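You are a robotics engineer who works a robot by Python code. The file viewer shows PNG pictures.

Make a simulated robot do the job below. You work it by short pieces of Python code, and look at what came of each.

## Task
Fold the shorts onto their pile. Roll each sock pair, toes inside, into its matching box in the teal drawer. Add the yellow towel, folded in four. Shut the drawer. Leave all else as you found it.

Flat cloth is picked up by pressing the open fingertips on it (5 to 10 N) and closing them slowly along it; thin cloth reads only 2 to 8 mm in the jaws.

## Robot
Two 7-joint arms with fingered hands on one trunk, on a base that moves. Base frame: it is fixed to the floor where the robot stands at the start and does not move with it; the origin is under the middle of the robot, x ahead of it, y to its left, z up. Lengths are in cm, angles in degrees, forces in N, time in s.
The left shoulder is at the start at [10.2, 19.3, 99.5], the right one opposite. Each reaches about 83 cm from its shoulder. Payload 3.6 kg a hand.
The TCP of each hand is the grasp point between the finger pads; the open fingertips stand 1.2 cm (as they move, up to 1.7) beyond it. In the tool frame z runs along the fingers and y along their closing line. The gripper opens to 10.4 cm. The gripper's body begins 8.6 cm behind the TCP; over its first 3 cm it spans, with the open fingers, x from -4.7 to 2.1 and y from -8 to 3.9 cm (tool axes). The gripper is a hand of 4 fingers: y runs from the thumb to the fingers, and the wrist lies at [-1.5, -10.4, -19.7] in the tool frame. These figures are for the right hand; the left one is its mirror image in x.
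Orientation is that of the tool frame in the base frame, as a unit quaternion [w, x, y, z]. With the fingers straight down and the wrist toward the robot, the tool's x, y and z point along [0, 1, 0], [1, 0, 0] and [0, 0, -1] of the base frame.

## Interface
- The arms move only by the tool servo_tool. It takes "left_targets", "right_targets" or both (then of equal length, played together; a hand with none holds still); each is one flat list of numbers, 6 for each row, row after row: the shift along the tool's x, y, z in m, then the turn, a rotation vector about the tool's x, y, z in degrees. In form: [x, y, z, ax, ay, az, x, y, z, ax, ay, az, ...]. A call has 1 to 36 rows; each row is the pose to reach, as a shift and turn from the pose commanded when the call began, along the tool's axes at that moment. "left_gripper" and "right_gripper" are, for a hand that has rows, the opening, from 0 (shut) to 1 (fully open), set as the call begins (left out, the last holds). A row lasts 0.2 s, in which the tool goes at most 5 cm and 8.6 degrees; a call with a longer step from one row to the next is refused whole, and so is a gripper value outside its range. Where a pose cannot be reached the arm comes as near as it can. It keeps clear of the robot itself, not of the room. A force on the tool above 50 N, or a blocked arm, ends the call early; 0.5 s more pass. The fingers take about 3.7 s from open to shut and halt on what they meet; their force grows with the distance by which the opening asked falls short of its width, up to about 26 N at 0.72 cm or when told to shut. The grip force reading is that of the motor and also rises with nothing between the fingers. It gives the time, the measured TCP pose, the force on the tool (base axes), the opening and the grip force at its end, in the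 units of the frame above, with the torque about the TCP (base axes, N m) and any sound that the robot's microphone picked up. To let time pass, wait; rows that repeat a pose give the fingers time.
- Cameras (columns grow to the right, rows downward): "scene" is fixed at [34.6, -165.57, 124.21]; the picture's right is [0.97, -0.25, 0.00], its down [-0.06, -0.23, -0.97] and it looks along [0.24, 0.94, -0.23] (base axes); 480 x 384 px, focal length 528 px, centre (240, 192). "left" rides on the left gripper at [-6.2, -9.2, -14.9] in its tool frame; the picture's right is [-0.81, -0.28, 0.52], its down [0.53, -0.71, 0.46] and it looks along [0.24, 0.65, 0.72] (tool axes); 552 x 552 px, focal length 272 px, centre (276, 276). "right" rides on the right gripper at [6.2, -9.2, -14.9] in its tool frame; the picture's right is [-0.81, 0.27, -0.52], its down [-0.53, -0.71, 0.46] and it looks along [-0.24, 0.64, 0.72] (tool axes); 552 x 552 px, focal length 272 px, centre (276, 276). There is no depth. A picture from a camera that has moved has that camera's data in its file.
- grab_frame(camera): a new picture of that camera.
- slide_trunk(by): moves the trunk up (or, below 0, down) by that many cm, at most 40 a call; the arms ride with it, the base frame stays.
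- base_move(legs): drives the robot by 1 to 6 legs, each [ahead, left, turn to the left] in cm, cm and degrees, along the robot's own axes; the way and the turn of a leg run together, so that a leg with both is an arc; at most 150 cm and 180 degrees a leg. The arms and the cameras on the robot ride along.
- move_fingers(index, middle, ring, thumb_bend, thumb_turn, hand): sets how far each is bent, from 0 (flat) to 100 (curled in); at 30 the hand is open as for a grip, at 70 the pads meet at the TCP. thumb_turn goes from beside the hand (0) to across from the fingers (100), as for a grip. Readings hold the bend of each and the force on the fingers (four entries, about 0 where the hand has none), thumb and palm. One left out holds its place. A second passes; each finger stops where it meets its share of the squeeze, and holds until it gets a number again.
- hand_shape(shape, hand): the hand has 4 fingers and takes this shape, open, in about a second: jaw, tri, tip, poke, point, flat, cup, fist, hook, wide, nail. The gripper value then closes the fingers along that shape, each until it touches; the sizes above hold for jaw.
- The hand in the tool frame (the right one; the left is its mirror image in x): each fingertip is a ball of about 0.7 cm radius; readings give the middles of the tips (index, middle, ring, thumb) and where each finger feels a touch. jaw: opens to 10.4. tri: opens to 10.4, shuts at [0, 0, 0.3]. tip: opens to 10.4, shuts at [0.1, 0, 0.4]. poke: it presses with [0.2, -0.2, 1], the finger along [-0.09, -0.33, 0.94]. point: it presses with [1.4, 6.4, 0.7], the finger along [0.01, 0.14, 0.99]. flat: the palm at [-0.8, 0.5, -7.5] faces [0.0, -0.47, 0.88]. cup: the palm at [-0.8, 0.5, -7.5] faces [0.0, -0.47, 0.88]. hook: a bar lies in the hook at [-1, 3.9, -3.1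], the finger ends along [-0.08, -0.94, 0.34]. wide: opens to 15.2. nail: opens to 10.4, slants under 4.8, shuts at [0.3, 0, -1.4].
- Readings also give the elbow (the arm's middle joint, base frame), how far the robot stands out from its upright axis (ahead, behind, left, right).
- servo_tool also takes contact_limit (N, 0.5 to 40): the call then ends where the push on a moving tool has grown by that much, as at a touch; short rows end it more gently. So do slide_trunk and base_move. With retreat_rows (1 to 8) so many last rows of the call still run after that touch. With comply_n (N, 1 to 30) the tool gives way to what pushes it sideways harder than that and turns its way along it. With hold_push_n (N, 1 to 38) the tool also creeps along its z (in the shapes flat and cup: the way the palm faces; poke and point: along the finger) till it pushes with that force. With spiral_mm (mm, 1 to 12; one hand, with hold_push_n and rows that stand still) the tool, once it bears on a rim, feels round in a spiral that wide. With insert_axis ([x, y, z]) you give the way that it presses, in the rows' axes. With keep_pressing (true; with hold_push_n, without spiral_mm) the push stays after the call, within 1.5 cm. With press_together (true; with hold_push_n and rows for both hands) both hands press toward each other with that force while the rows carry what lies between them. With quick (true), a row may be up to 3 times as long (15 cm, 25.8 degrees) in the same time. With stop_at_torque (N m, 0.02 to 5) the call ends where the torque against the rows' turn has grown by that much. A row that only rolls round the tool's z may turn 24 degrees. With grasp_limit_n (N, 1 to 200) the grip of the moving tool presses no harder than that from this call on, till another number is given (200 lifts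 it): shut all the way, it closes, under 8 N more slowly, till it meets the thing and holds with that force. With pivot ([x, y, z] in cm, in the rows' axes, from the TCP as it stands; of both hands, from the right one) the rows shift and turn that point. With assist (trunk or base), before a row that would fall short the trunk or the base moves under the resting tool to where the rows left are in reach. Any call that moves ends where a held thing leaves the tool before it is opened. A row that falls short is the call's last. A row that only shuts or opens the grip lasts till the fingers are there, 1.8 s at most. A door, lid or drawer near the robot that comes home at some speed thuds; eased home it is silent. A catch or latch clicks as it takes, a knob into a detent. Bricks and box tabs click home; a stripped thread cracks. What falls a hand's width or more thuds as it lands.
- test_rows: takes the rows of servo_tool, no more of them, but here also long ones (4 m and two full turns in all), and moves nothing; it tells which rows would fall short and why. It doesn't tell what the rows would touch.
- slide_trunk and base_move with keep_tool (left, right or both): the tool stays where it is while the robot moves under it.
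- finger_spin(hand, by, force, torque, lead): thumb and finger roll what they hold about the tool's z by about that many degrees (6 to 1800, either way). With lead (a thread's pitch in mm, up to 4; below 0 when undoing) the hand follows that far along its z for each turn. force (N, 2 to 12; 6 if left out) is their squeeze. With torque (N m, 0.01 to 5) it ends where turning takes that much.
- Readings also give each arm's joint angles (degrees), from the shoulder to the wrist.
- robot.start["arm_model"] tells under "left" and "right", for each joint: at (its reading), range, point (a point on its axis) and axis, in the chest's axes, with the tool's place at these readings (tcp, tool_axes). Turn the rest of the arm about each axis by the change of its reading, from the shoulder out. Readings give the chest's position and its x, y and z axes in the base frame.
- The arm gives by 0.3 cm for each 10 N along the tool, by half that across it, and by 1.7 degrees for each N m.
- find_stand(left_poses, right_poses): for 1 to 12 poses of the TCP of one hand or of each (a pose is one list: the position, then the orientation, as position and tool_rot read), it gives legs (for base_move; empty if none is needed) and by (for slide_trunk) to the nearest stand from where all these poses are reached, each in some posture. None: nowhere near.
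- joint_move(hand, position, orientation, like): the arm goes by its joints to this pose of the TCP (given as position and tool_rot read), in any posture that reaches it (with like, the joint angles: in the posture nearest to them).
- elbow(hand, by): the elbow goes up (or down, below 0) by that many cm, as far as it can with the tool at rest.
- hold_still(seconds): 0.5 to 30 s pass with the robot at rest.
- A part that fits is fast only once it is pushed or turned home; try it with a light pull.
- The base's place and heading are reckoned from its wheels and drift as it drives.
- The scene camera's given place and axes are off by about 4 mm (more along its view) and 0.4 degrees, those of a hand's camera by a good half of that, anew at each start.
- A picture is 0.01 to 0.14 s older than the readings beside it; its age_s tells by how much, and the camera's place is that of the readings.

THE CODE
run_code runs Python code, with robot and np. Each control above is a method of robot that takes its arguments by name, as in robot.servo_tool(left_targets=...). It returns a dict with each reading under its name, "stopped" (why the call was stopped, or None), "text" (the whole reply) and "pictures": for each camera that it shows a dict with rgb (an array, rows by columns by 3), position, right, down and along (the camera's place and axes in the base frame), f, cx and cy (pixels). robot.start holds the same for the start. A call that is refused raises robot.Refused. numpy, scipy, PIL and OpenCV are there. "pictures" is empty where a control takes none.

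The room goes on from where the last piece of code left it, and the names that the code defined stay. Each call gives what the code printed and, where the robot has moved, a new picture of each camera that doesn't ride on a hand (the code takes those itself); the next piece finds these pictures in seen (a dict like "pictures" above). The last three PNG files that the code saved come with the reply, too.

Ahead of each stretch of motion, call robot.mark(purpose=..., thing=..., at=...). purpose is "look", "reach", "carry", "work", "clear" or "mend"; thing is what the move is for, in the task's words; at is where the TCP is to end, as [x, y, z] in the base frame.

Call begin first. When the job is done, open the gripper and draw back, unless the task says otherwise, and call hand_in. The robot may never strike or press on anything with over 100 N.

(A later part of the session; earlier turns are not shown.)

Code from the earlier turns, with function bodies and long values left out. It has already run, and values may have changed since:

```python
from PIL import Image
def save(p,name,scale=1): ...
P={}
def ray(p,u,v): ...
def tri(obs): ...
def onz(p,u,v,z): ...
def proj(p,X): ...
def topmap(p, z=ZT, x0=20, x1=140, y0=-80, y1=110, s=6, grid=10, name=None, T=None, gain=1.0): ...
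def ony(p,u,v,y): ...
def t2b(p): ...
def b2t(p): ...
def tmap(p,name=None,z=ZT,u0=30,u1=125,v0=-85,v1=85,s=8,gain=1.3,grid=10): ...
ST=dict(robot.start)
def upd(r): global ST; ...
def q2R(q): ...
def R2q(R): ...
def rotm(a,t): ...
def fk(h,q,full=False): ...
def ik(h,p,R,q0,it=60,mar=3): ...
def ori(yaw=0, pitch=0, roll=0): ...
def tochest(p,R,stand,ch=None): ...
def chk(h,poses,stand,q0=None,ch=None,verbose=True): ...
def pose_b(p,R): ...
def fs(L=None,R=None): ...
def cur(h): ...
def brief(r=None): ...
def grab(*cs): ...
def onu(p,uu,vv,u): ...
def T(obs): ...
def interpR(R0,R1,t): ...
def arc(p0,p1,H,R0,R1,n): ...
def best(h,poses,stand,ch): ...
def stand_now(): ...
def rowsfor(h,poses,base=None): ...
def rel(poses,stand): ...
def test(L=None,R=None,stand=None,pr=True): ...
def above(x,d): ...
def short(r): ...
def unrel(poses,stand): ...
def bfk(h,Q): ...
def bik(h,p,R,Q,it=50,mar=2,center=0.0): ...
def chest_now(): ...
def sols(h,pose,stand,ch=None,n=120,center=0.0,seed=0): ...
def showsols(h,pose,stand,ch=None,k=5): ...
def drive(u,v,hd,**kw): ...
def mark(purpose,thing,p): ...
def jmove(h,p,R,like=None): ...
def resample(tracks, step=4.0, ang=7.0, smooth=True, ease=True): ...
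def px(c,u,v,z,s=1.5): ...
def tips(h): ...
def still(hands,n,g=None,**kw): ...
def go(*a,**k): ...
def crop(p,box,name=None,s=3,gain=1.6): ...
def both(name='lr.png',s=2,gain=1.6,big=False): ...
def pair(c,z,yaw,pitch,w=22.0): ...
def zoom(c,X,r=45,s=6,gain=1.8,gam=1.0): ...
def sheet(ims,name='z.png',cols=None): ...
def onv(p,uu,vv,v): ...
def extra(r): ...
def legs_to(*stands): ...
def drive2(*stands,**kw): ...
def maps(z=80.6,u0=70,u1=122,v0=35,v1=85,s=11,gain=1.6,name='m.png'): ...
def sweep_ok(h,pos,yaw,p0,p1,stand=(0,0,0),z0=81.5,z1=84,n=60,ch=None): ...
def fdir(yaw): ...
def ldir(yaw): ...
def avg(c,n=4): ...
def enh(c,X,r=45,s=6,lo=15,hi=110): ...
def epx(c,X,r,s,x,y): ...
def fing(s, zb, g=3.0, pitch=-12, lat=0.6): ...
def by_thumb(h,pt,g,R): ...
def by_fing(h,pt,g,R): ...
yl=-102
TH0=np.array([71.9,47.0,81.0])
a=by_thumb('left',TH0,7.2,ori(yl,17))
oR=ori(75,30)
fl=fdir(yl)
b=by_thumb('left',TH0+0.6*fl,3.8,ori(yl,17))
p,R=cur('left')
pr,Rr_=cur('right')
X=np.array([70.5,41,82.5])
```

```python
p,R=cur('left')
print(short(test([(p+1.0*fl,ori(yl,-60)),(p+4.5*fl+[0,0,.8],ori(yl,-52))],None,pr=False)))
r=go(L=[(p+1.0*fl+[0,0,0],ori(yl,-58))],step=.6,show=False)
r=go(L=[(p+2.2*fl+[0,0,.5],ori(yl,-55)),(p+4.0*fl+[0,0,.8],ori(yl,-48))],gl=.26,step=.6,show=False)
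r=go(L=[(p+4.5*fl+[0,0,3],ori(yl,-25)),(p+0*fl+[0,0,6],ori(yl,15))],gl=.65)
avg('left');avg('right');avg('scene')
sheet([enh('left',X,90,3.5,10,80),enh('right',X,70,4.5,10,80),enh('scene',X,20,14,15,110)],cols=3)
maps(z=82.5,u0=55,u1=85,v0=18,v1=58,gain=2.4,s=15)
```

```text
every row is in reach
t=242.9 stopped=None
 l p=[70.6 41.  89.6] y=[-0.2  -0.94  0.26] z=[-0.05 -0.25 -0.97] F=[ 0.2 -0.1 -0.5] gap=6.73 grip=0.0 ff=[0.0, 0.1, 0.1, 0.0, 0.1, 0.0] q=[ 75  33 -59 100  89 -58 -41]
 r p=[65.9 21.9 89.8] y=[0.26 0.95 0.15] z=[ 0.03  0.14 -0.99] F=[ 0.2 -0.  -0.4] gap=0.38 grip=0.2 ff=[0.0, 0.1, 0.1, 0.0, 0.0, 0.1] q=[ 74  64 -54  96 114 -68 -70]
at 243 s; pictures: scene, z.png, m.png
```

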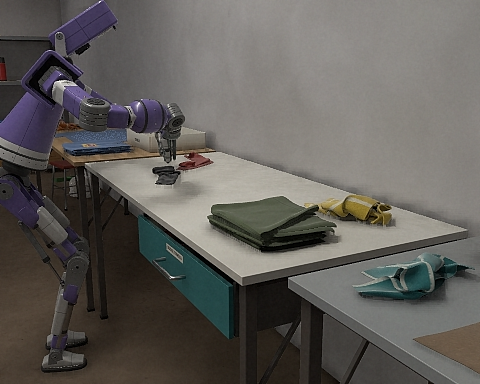

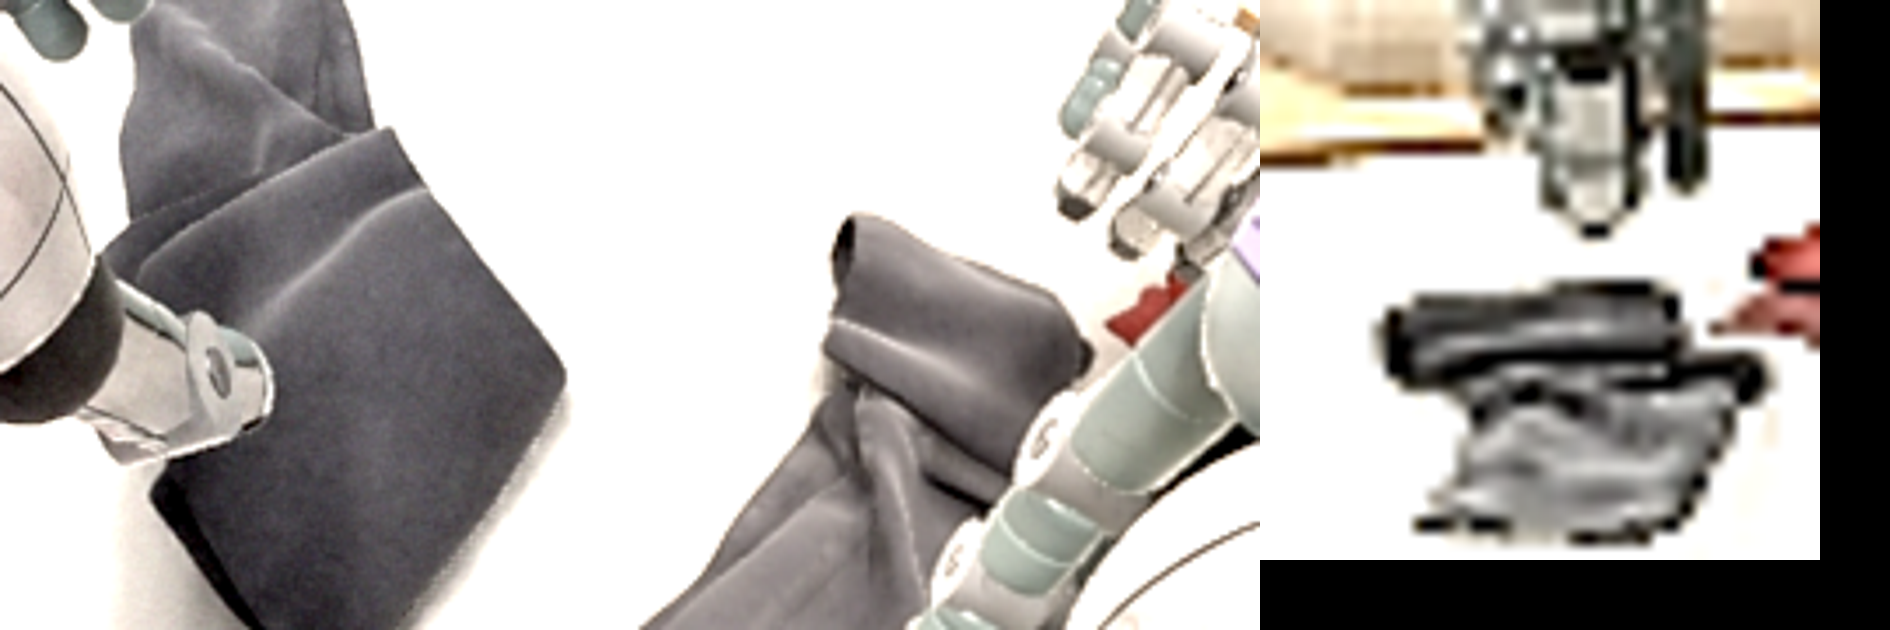

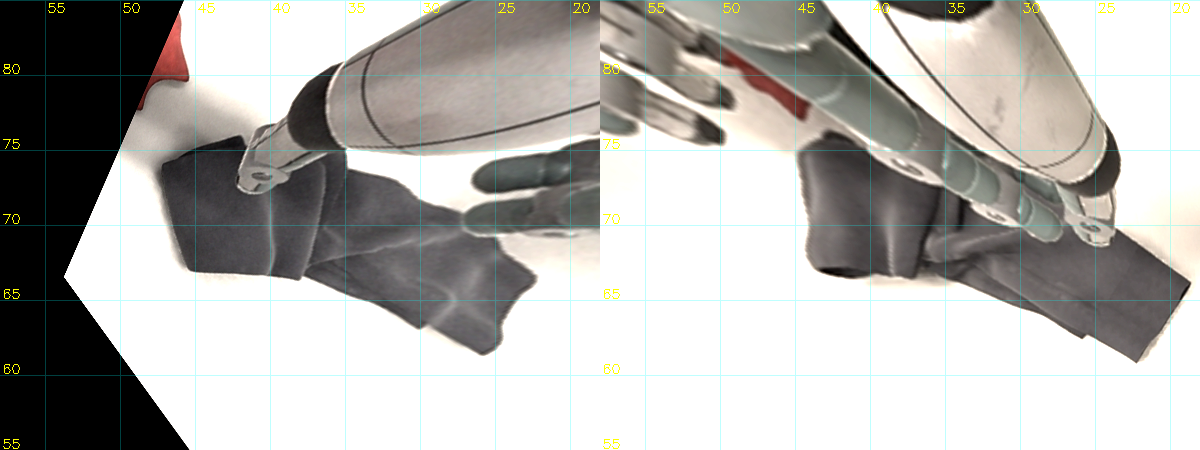

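```python
yl=-94;fl=fdir(yl)
a=by_thumb('left',[70.5,46.9,81.6],4.5,ori(yl,10))
mark('work','grey socks',[70,35,84])
r=go(L=[(a[0]+[0,0.3,3.5],a[1]),a],gl=.43,step=1.2,show=False)
print(tips('left'))
avg('left');avg('right');ims=[enh('left',X,90,3,10,80),enh('right',X,60,4.5,10,80)]
r=go(L=[(a[0]+[0,0,0.3],a[1])],gl=0,hold=8,show=False,grasp_limit_n=16);print(tips('left'),ST['left_finger_gap'])
avg('left');avg('right');ims+=[enh('left',X,90,3,10,80),enh('right',X,60,4.5,10,80)]
p,R=cur('left')
r=go(L=[(p+0.8*fl+[0,0,2.5],ori(yl,0)),(p+2.2*fl+[0,0,4.8],ori(yl,-25))],step=1.2)
avg('left');avg('right');ims+=[enh('left',X+[0,0,2],90,3,10,80),enh('right',X+[0,0,2],60,4.5,10,80)]
sheet([ims[i] for i in (0,2,4,1,3,5)],cols=3)
```

```text
[[69.5 41.  82.5]
 [71.2 40.9 82.5]
 [72.9 40.9 82.8]
 [70.5 46.8 81.5]]
   >> left_mean force: [-0.05, -0.29, 0.09]
   >> right_mean force: [0.2, 0.02, -0.54]
[[69.4 43.8 82.4]
 [71.3 43.5 82.2]
 [73.1 43.9 82.5]
 [70.3 45.2 82. ]] 0.0
t=249.5 stopped=None
 l p=[70.1 41.8 87.5] y=[-0.06 -0.9  -0.42] z=[ 0.03  0.42 -0.91] F=[-0.  -0.2 -0.1] gap=0.00 grip=15.8 ff=[0.0, 0.0, 0.0, 0.0, 0.0, 0.0] q=[ 91  17 -75  94  68 -87  -9]
 r p=[66.  21.9 89.8] y=[0.26 0.95 0.15] z=[ 0.03  0.14 -0.99] F=[ 0.1 -0.  -0.4] gap=0.38 grip=0.1 ff=[0.1, 0.1, 0.0, 0.0, 0.0, 0.0] q=[ 74  64 -54  96 114 -68 -70]
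at 250 s; pictures: scene, z.png
```

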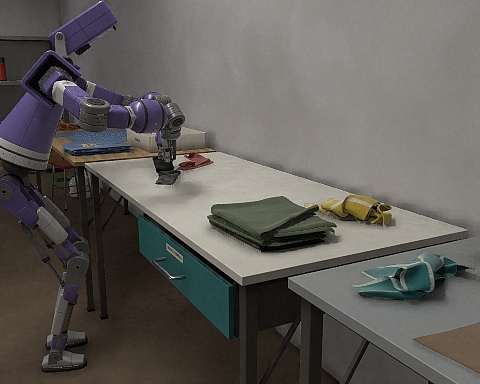

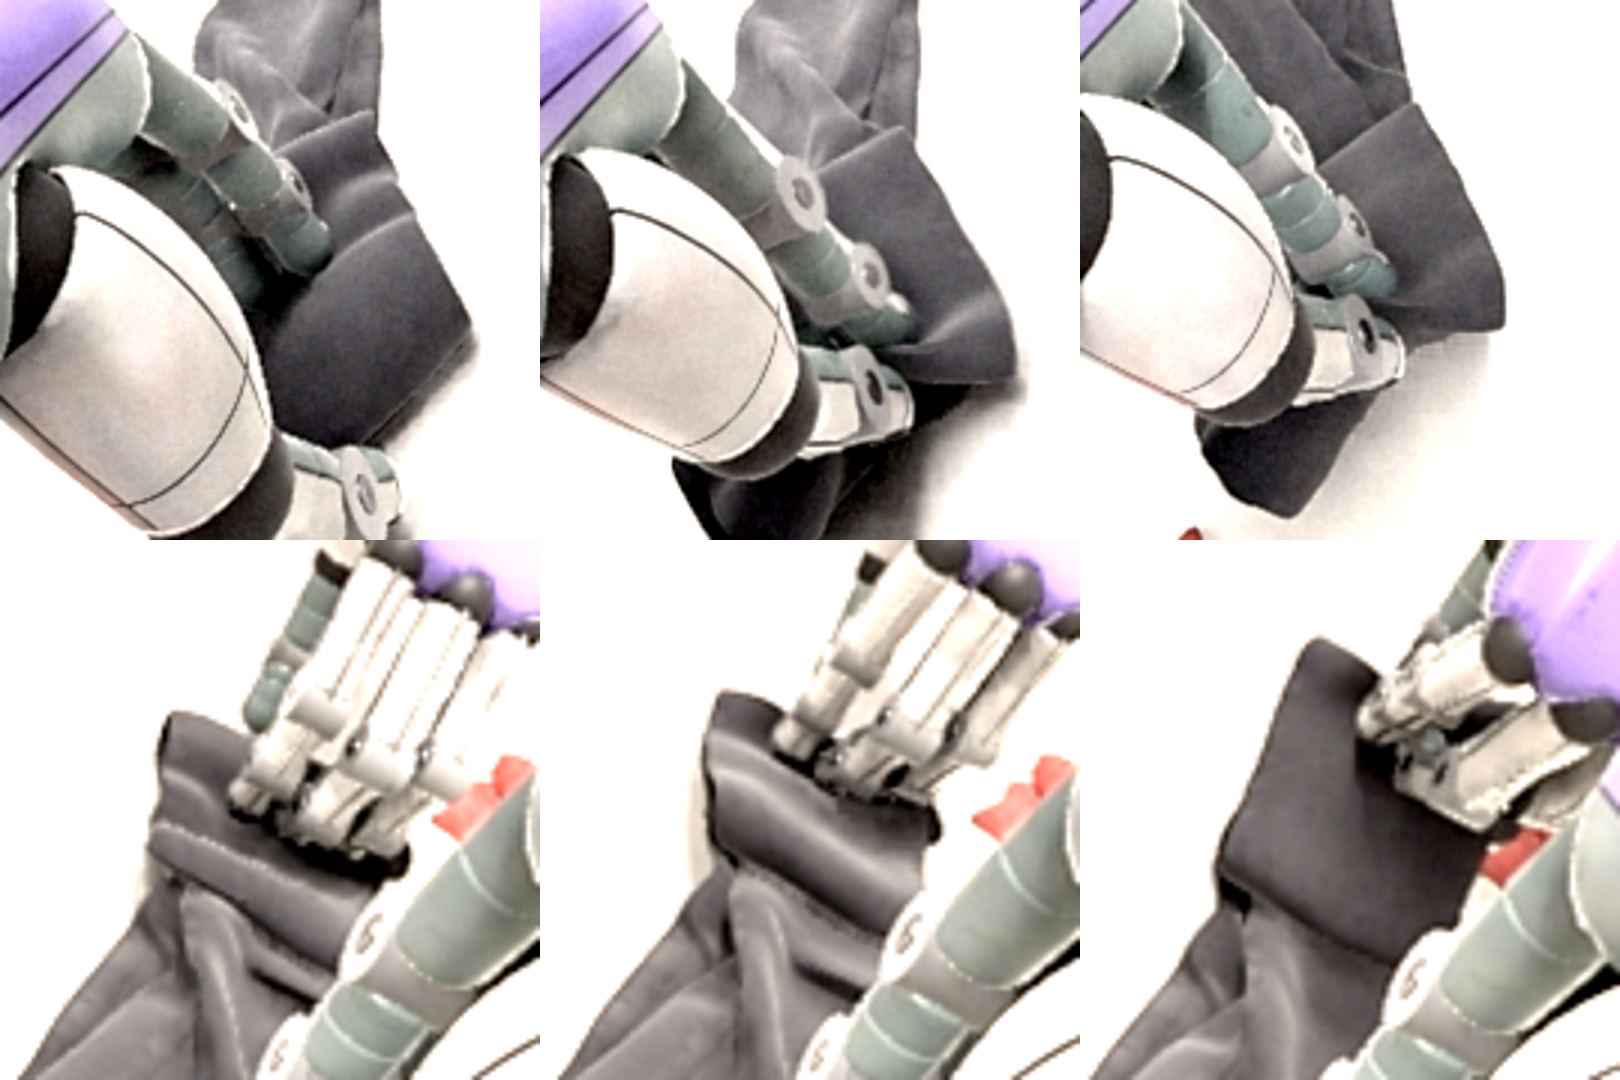

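```python
for tg in [([60,29,86],ori(0,25)),([60,28,86],ori(5,15)),([61,28,86],ori(10,10))]:
    t=test(None,[([63,24,89],ori(45,10)),tg],pr=False);print(short(t))
    if 'every row' in t['text']: break
mark('look','grey socks',tg[0])
r=go(R=[([63,24,89],ori(45,10)),tg])
avg('right');X=np.array([68,41,84])
sheet([enh('right',X,80,6,8,80)])
```

```text
every row is in reach
t=255.1 stopped=None
 l p=[70.1 41.8 87.5] y=[-0.06 -0.9  -0.42] z=[ 0.03  0.42 -0.91] F=[ 0.1 -0.3 -0.1] gap=0.00 grip=15.8 ff=[0.0, 0.0, 0.0, 0.0, 0.0, 0.1] q=[ 91  17 -75  94  68 -86  -9]
 r p=[60.  29.  85.9] y=[0.9  0.01 0.43] z=[ 0.43 -0.   -0.9 ] F=[ 0.2 -0.  -0.6] gap=0.38 grip=0.1 ff=[0.0, 0.0, 0.1, 0.1, 0.0, 0.0] q=[ 24  68 -48 143 -24 -54  78]
at 255 s; pictures: scene, z.png
```

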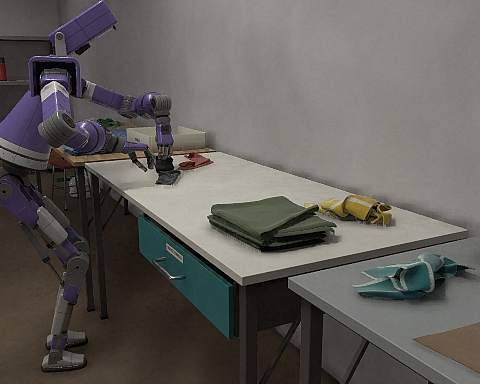

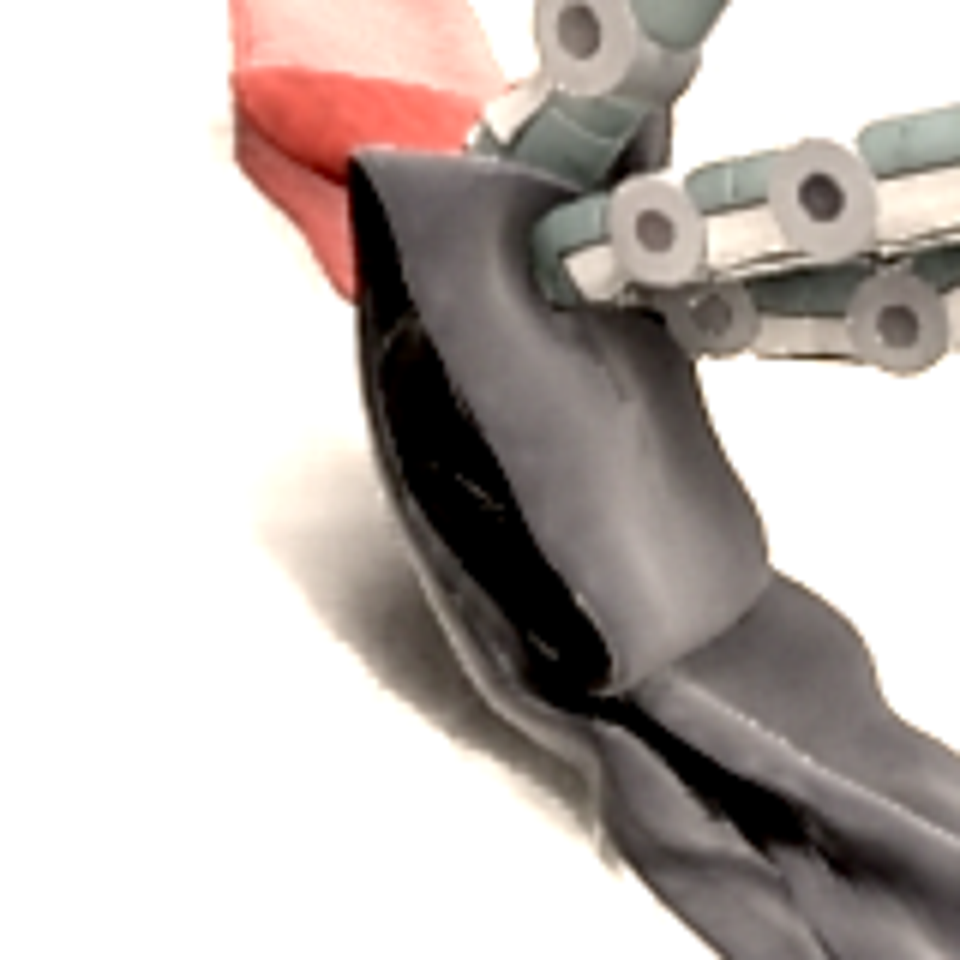

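```python
mark('work','grey socks',[69.5,34.5,84.3])
yl=-100;fl=fdir(yl)
p,R=cur('left')
way=[(p+2.5*fl+[0,0,.3],ori(-96,-38)),(p+5.2*fl+[0,0,-1.0],ori(yl,-46)),(p+7.2*fl+[0,0,-3.0],ori(yl,-50))]
pr,Rr_=cur('right')
print(short(test(way,None,pr=False)))
r=go(L=way,R=[(pr+[-.5,-1.5,0],Rr_),(pr+[-1,-3,0],Rr_),(pr+[-1.5,-4,0],Rr_)],step=1,ang=5)
avg('right');avg('left');X=np.array([67,36,83])
sheet([enh('right',X,80,4,8,80),enh('left',X,100,3.2,8,80)])
```

```text
every row is in reach
t=257.5 stopped=None
 l p=[68.9 34.7 84.5] y=[-0.11 -0.63 -0.77] z=[ 0.13  0.76 -0.64] F=[-0.3  0.1 -0.1] gap=0.00 grip=15.7 ff=[0.0, 0.1, 0.0, 0.0, 0.0, 0.1] q=[ 98 -16 -90  51  69 -95 -18]
 r p=[58.5 25.  86. ] y=[0.9  0.01 0.43] z=[ 0.43 -0.   -0.9 ] F=[ 0.   0.  -0.5] gap=0.38 grip=0.1 ff=[0.0, 0.0, 0.0, 0.0, 0.1, 0.0] q=[ 18  80 -44 142 -31 -48  92]
at 258 s; pictures: scene, z.png
```

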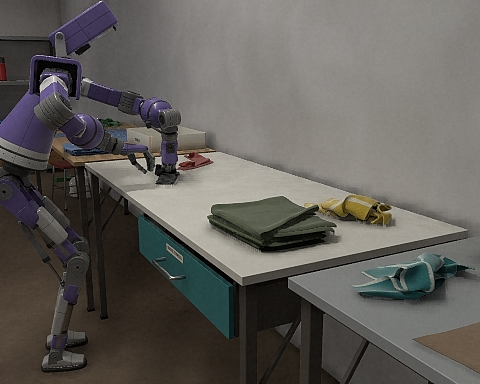

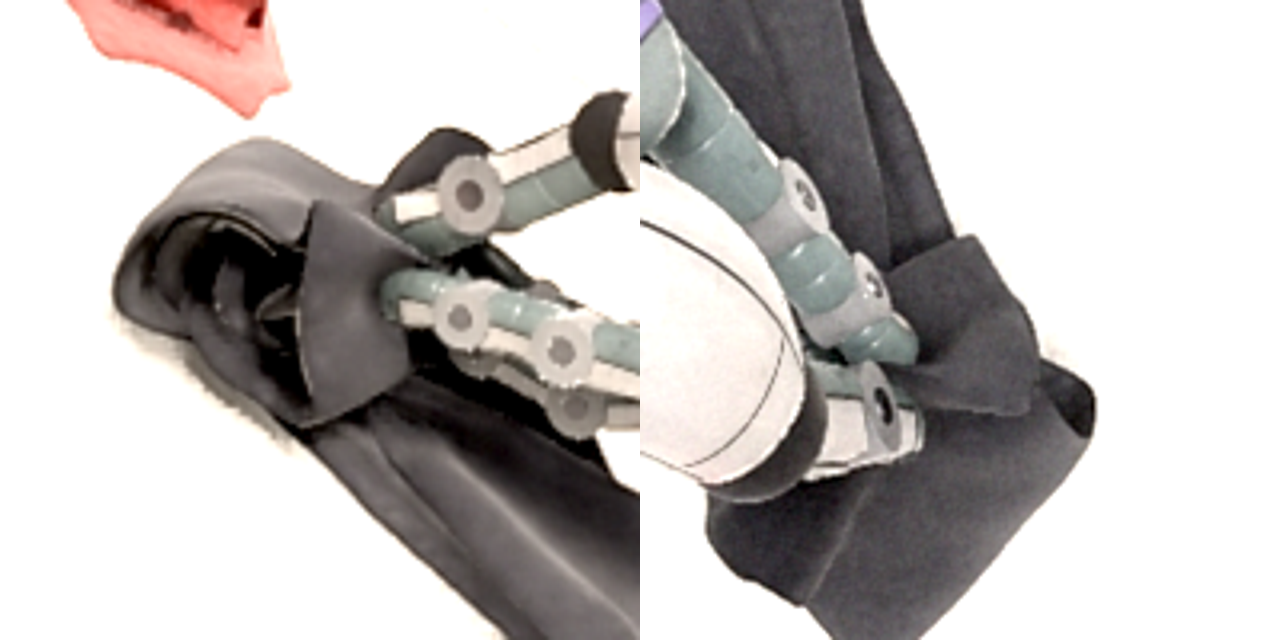

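```python
p,R=cur('left')
r=go(L=[(p+1.2*fl+[0,0,-.2],ori(yl,-48)),(p+2.5*fl+[0,0,.4],ori(yl,-42))],gl=.2,step=.45,show=False)
r=go(L=[(p+3*fl+[0,0,3],ori(yl,-22)),(p-1*fl+[0,0,6],ori(yl,12))],gl=.6)
avg('right');avg('left');avg('scene')
sheet([enh('right',X,70,4.5,8,70),enh('left',X,90,3.5,8,80),enh('scene',X,20,14,15,110)])
maps(z=82.5,u0=55,u1=85,v0=15,v1=50,gain=2.4,s=15)
```

```text
t=261.8 stopped=None
 l p=[69.1 35.7 90.5] y=[-0.17 -0.96  0.2 ] z=[-0.04 -0.2  -0.98] F=[ 0.1 -0.1 -0.2] gap=6.00 grip=0.0 ff=[0.0, 0.0, 0.0, 0.0, 0.0, 0.1] q=[ 82  26 -65  99  82 -57 -28]
 r p=[58.5 25.  85.9] y=[0.9  0.01 0.43] z=[ 0.43 -0.   -0.9 ] F=[ 0.   0.2 -0.5] gap=0.38 grip=0.1 ff=[0.0, 0.0, 0.0, 0.0, 0.0, 0.0] q=[ 18  80 -44 142 -31 -48  92]
at 262 s; pictures: scene, z.png, m.png
```

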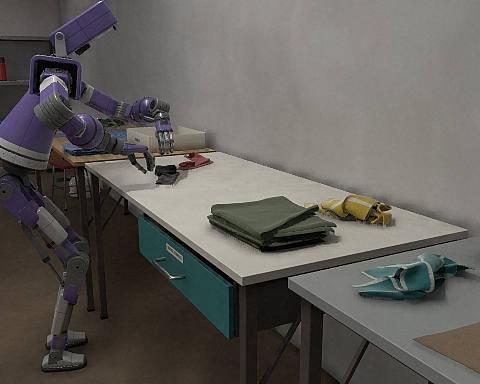

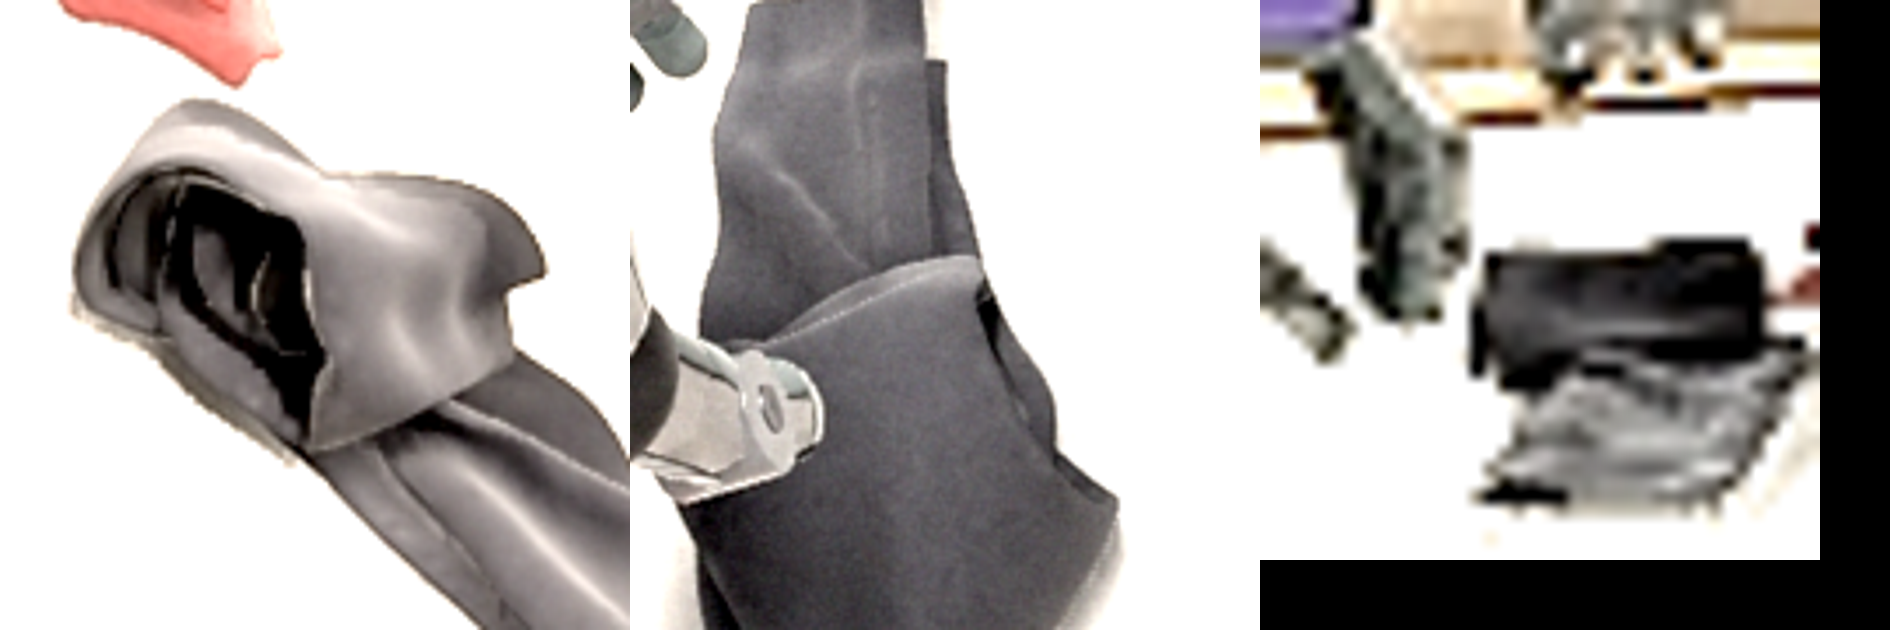

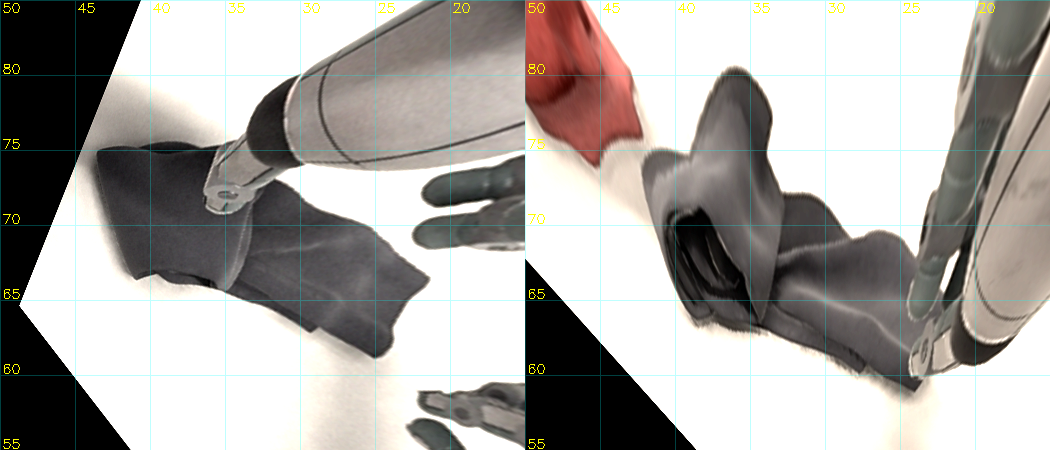

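```python
avg('right',10)
def enh2(c,X,r=40,s=12,lo=2,hi=45,g=.6):
    p=P[c];uv,_=proj(p,t2b(X));u,v=int(uv[0]),int(uv[1])
    a=(255*np.clip((p['rgb'].astype(float).mean(2)-lo)/(hi-lo),0,1)**g).astype(np.uint8)
    return Image.fromarray(a).crop((u-r,v-r,u+r,v+r)).resize((int(2*r*s),int(2*r*s)),Image.BICUBIC).convert('RGB')
sheet([enh2('right',[66.5,37.5,82.5],48,10,0,60,.6)])
```

```text
at 262 s; pictures: z.png
```

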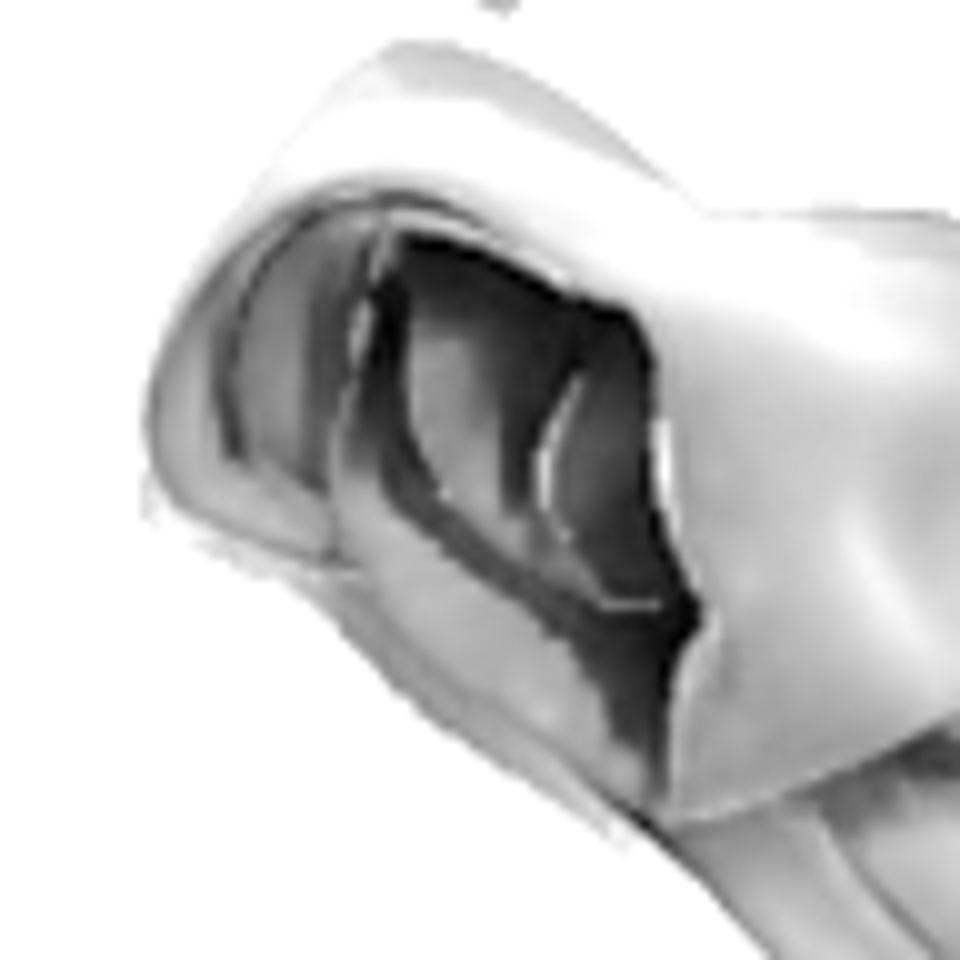

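```python
yl=-100;fl=fdir(yl)
TH0=np.array([70.6,43.3,81.1])
a=by_thumb('left',TH0,9.6,ori(yl,4))
mark('work','grey socks',a[0])
oR=ori(50,28)
r=go(L=[(a[0]+[0,0,6.5],a[1]),(a[0]+[0,0,4],a[1])],R=[([62.5,24.5,85],oR),([64.8,25.6,82.0],oR)],gl=.925,step=1.2,show=False)
r=still(['right'],5,hold_push_n=2.5)
r=go(L=[a],step=1.2,show=False);print(tips('left'))
avg('left');avg('right');X=np.array([68,37,83]);ims=[enh('left',X,110,2.8,10,80),enh('right',X,77,4,8,80)]
b=by_thumb('left',TH0+1.2*fl+[0,0,.15],3.2,ori(yl,8))
r=go(L=[b],gl=.31,step=.18,smooth=False,grasp_limit_n=9);print(tips('left'))
avg('left');avg('right');ims+=[enh('left',X,110,2.8,10,80),enh('right',X,77,4,8,80)]
sheet(ims,cols=2)
```

```text
>> left_mean force: [0.2, -0.28, 0.13]
   >> right_mean force: [-0.09, 0.0, 1.01]
[[68.1 32.5 81.7]
 [69.8 32.2 81.7]
 [71.5 32.  82. ]
 [70.5 43.3 80.9]]
t=270.5 stopped=None
 l p=[70.  39.8 81.8] y=[-0.18 -0.97  0.14] z=[-0.02 -0.14 -0.99] F=[-0.1 -0.9  0. ] gap=2.20 grip=0.3 ff=[0.1, 0.0, 0.1, 0.1, 0.1, 0.1] q=[ 75  30 -69  94  81 -53 -38]
 r p=[64.9 25.8 81.8] y=[0.57 0.67 0.47] z=[ 0.3   0.36 -0.88] F=[0.6 0.9 3.7] gap=0.38 grip=0.1 ff=[0.0, 0.0, 0.1, 0.1, 0.1, 0.0] q=[ 29  58 -25 102 -62  39 103]
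[[69.1 38.  81.7]
 [70.7 37.9 81.6]
 [72.5 38.1 81.9]
 [70.3 41.7 81.3]]
at 271 s; pictures: scene, z.png
```

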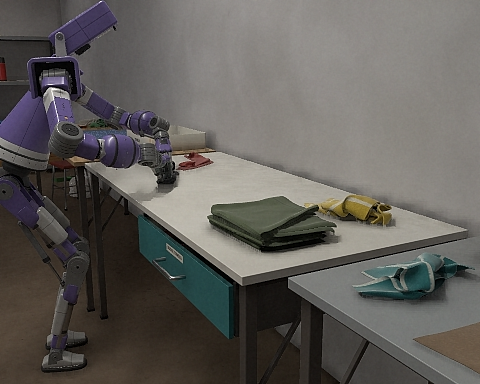

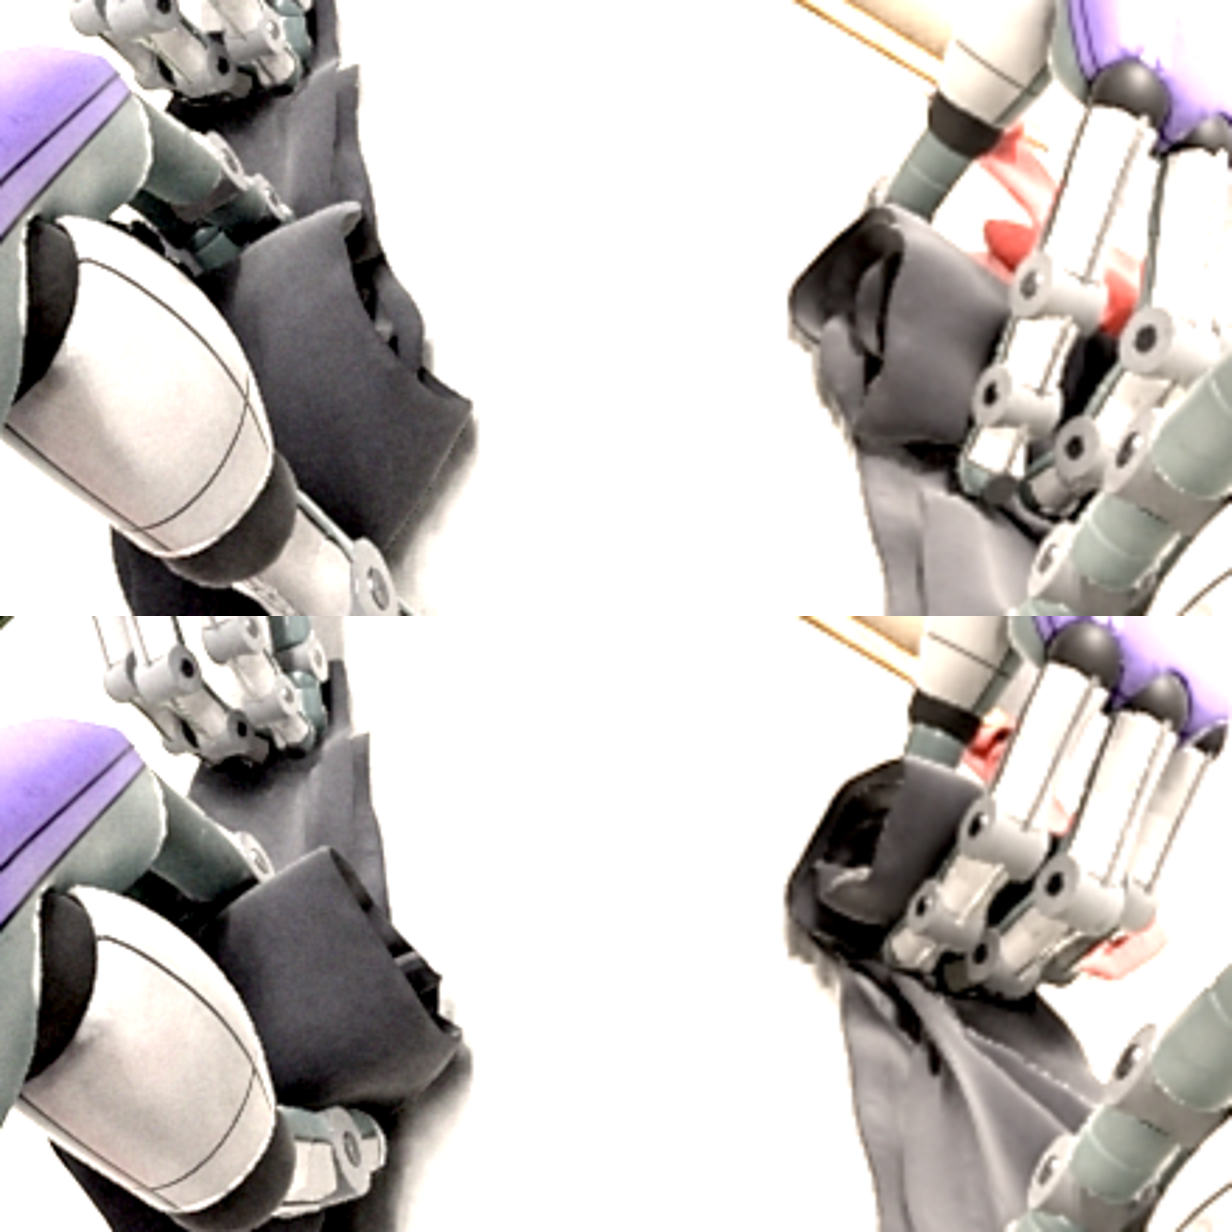

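```python
p,R=cur('left');pr,Rr_=cur('right')
view=([57.5,23,86],ori(5,25))
r=go(L=[(p,R),(p+[0,0,.1],R)],R=[(pr+[-1,-1,3],Rr_),view],gl=0.1,step=2.5,show=False,grasp_limit_n=8)
print(ST['left_finger_gap'],ST['left_grip_force'])
way=[(p+0.6*fl+[0,0,1.0],ori(yl,-20)),(p+2.0*fl+[0,0,1.8],ori(yl,-52))]
print(short(test(way,None,pr=False)))
r=go(L=way,ang=6)
avg('right',6);X=np.array([66.5,36,83]);ims=[enh2('right',X,60,5,0,75,.6)]
p2,_=cur('left')
r=go(L=[(p2+1.8*fl+[0,0,0.1],ori(yl,-42)),(p2+4.0*fl+[0,0,0.0],ori(yl,-20))],gl=.62,ang=3.2,step=.5)
avg('right',6);avg('left');ims+=[enh2('right',X,60,5,0,75,.6),enh('left',X+[3,0,0],100,3,8,80)]
sheet(ims,cols=3)
```

```text
1.18 7.8
every row is in reach
t=275.6 stopped=None
 l p=[69.6 37.9 83.6] y=[-0.11 -0.6  -0.79] z=[ 0.13  0.78 -0.61] F=[-0.  -0.2 -0.4] gap=0.84 grip=0.1 ff=[0.0, 0.0, 0.1, 0.0, 0.1, 0.0] q=[ 96 -11 -91  57  67 -97 -18]
 r p=[57.5 23.  85.9] y=[0.9  0.08 0.43] z=[ 0.42  0.03 -0.9 ] F=[-0.1  0.2 -0.6] gap=0.42 grip=0.0 ff=[0.1, 0.0, 0.0, 0.1, 0.1, 0.1] q=[ 11  88 -40 139 -40 -39 105]
t=278.5 stopped=None
 l p=[69.  34.  83.7] y=[-0.17 -0.92 -0.34] z=[ 0.06  0.34 -0.94] F=[-0.1  0.  -0.1] gap=6.54 grip=0.1 ff=[0.1, 0.1, 0.0, 0.1, 0.0, 0.1] q=[ 91   6 -80  80  68 -76 -17]
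 r p=[57.5 23.  85.9] y=[0.9  0.08 0.43] z=[ 0.42  0.03 -0.9 ] F=[ 0.1  0.4 -0.6] gap=0.42 grip=0.1 ff=[0.0, 0.1, 0.0, 0.1, 0.0, 0.0] q=[ 11  88 -40 139 -40 -40 105]
at 279 s; pictures: scene, z.png
```

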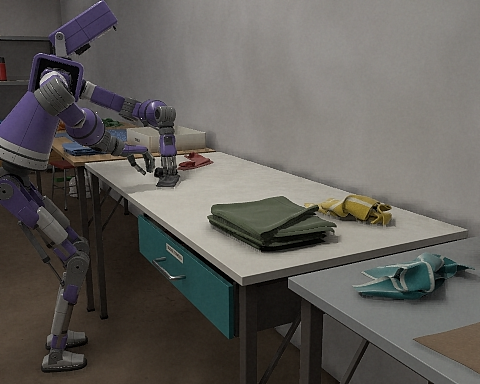

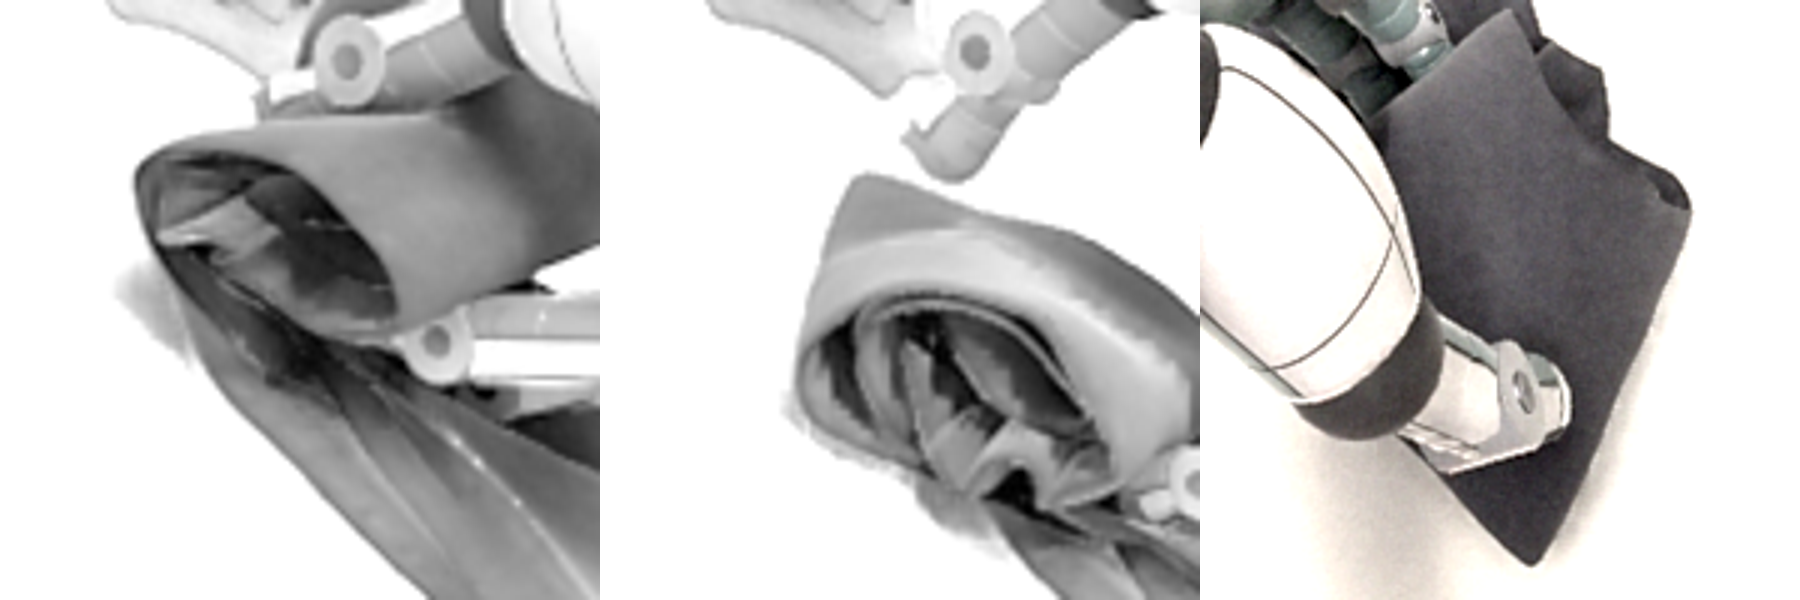

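```python
print(brief())
```

```text
t=278.5 stopped=None
 l p=[69.  34.  83.7] y=[-0.17 -0.92 -0.34] z=[ 0.06  0.34 -0.94] F=[-0.1  0.  -0.1] gap=6.54 grip=0.1 ff=[0.1, 0.1, 0.0, 0.1, 0.0, 0.1] q=[ 91   6 -80  80  68 -76 -17]
 r p=[57.5 23.  85.9] y=[0.9  0.08 0.43] z=[ 0.42  0.03 -0.9 ] F=[ 0.1  0.4 -0.6] gap=0.42 grip=0.1 ff=[0.0, 0.1, 0.0, 0.1, 0.0, 0.0] q=[ 11  88 -40 139 -40 -40 105]
None
at 279 s; pictures: none, as the robot has not moved
```

```python
avg('right');avg('left');avg('scene')
a=crop(P['left'],(0,0,552,552),s=1,gain=2);b=crop(P['right'],(0,0,552,552),s=1,gain=2);c=crop(P['scene'],(0,0,480,384),s=1,gain=1.3)
sheet([a,b,c],'lr.png')
sheet([enh2('right',[66,32,82],r=70,s=6),enh2('left',[68,30,82],r=70,s=6,hi=70)],'z.png')
print(tips('left'))
```

```text
[[67.7 30.6 81.9]
 [69.4 30.1 81.9]
 [71.  29.9 82.3]
 [69.7 37.8 84.8]]
at 279 s; pictures: lr.png, z.png
```

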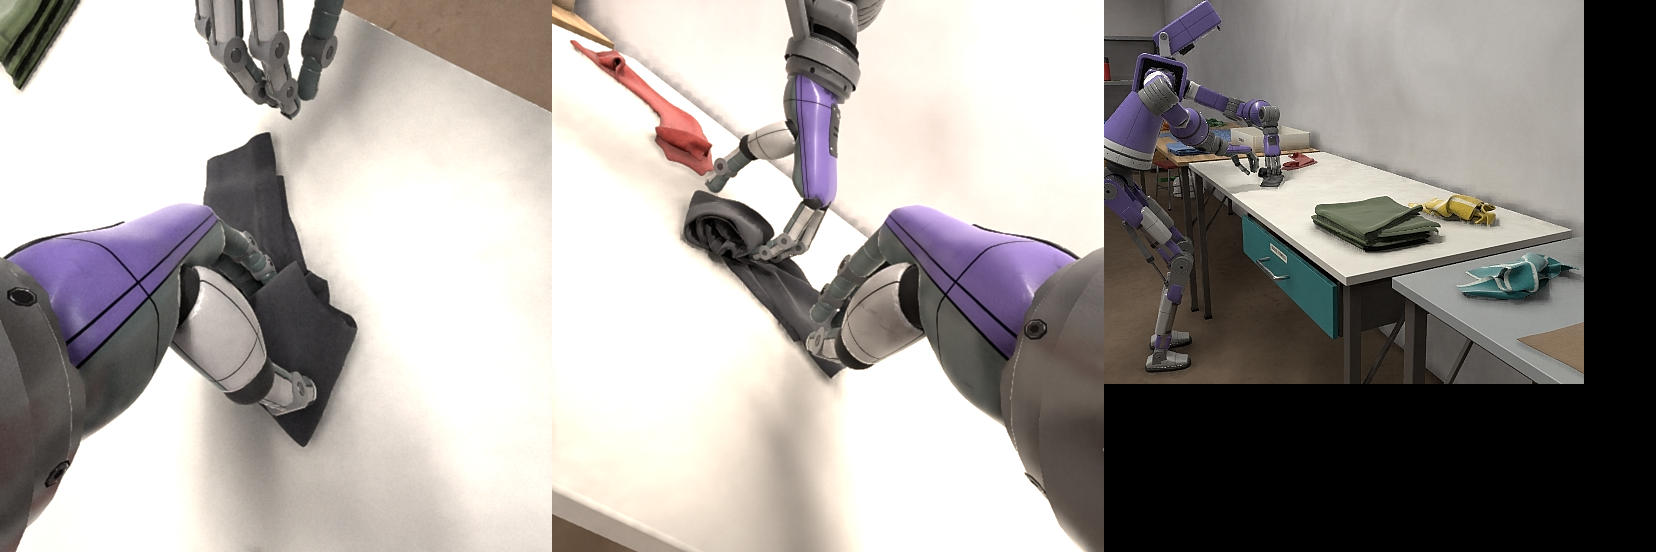

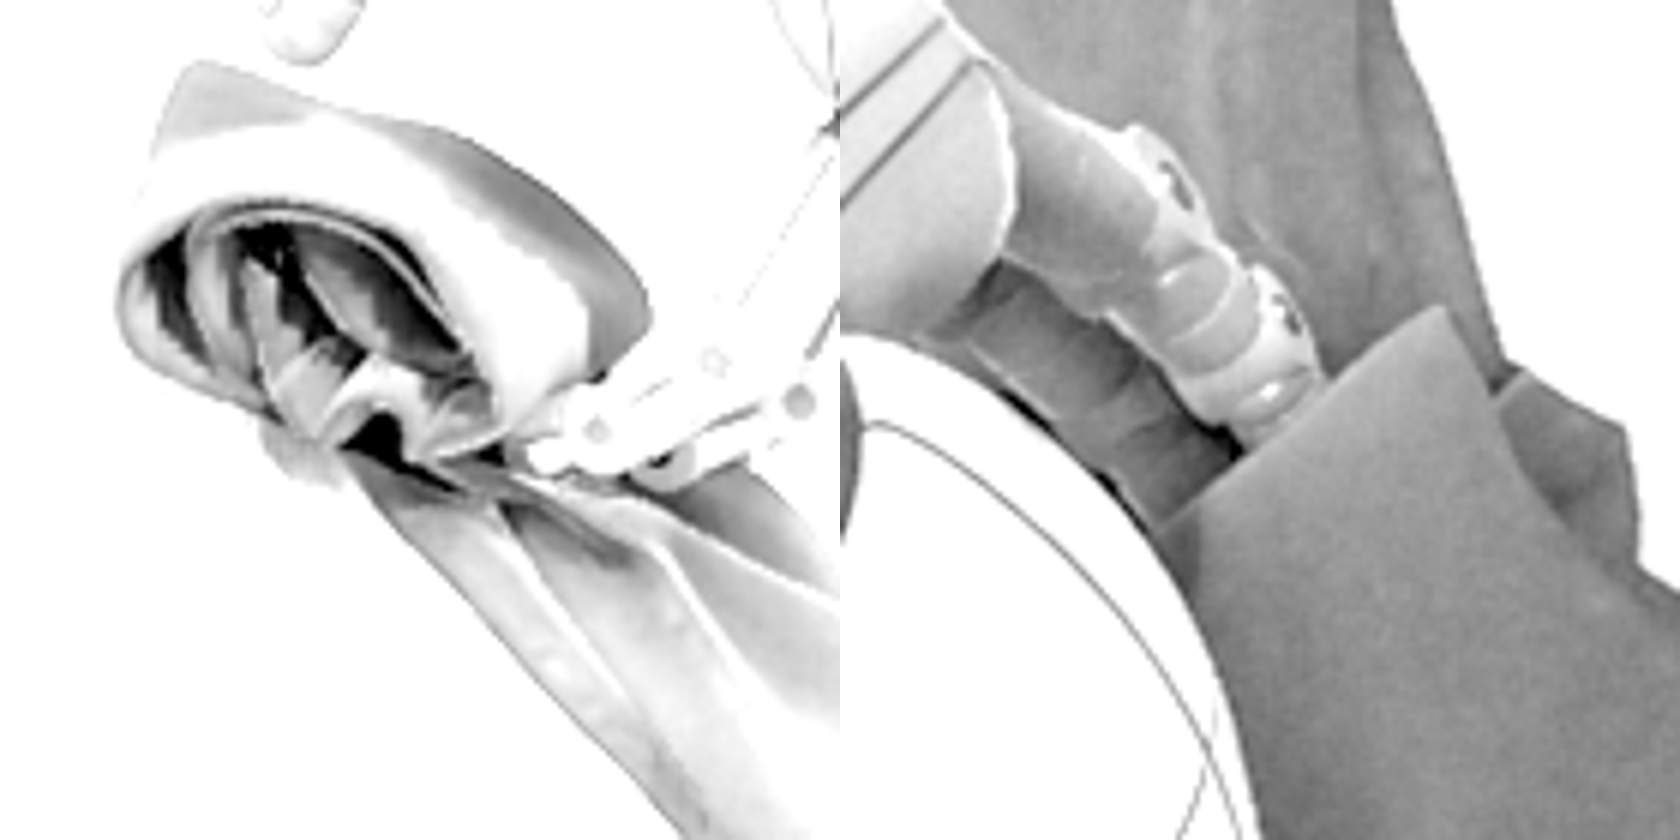

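```python
maps(z=80.6,u0=52,u1=88,v0=12,v1=50,s=22,gain=2.4)
sheet([zoom('right',[66,32,82],r=80,s=5,gain=3.2,gam=.8),zoom('left',[68,31,82],r=130,s=3,gain=3.2,gam=.8)],'z.png')
```

```text
at 279 s; pictures: m.png, z.png
```

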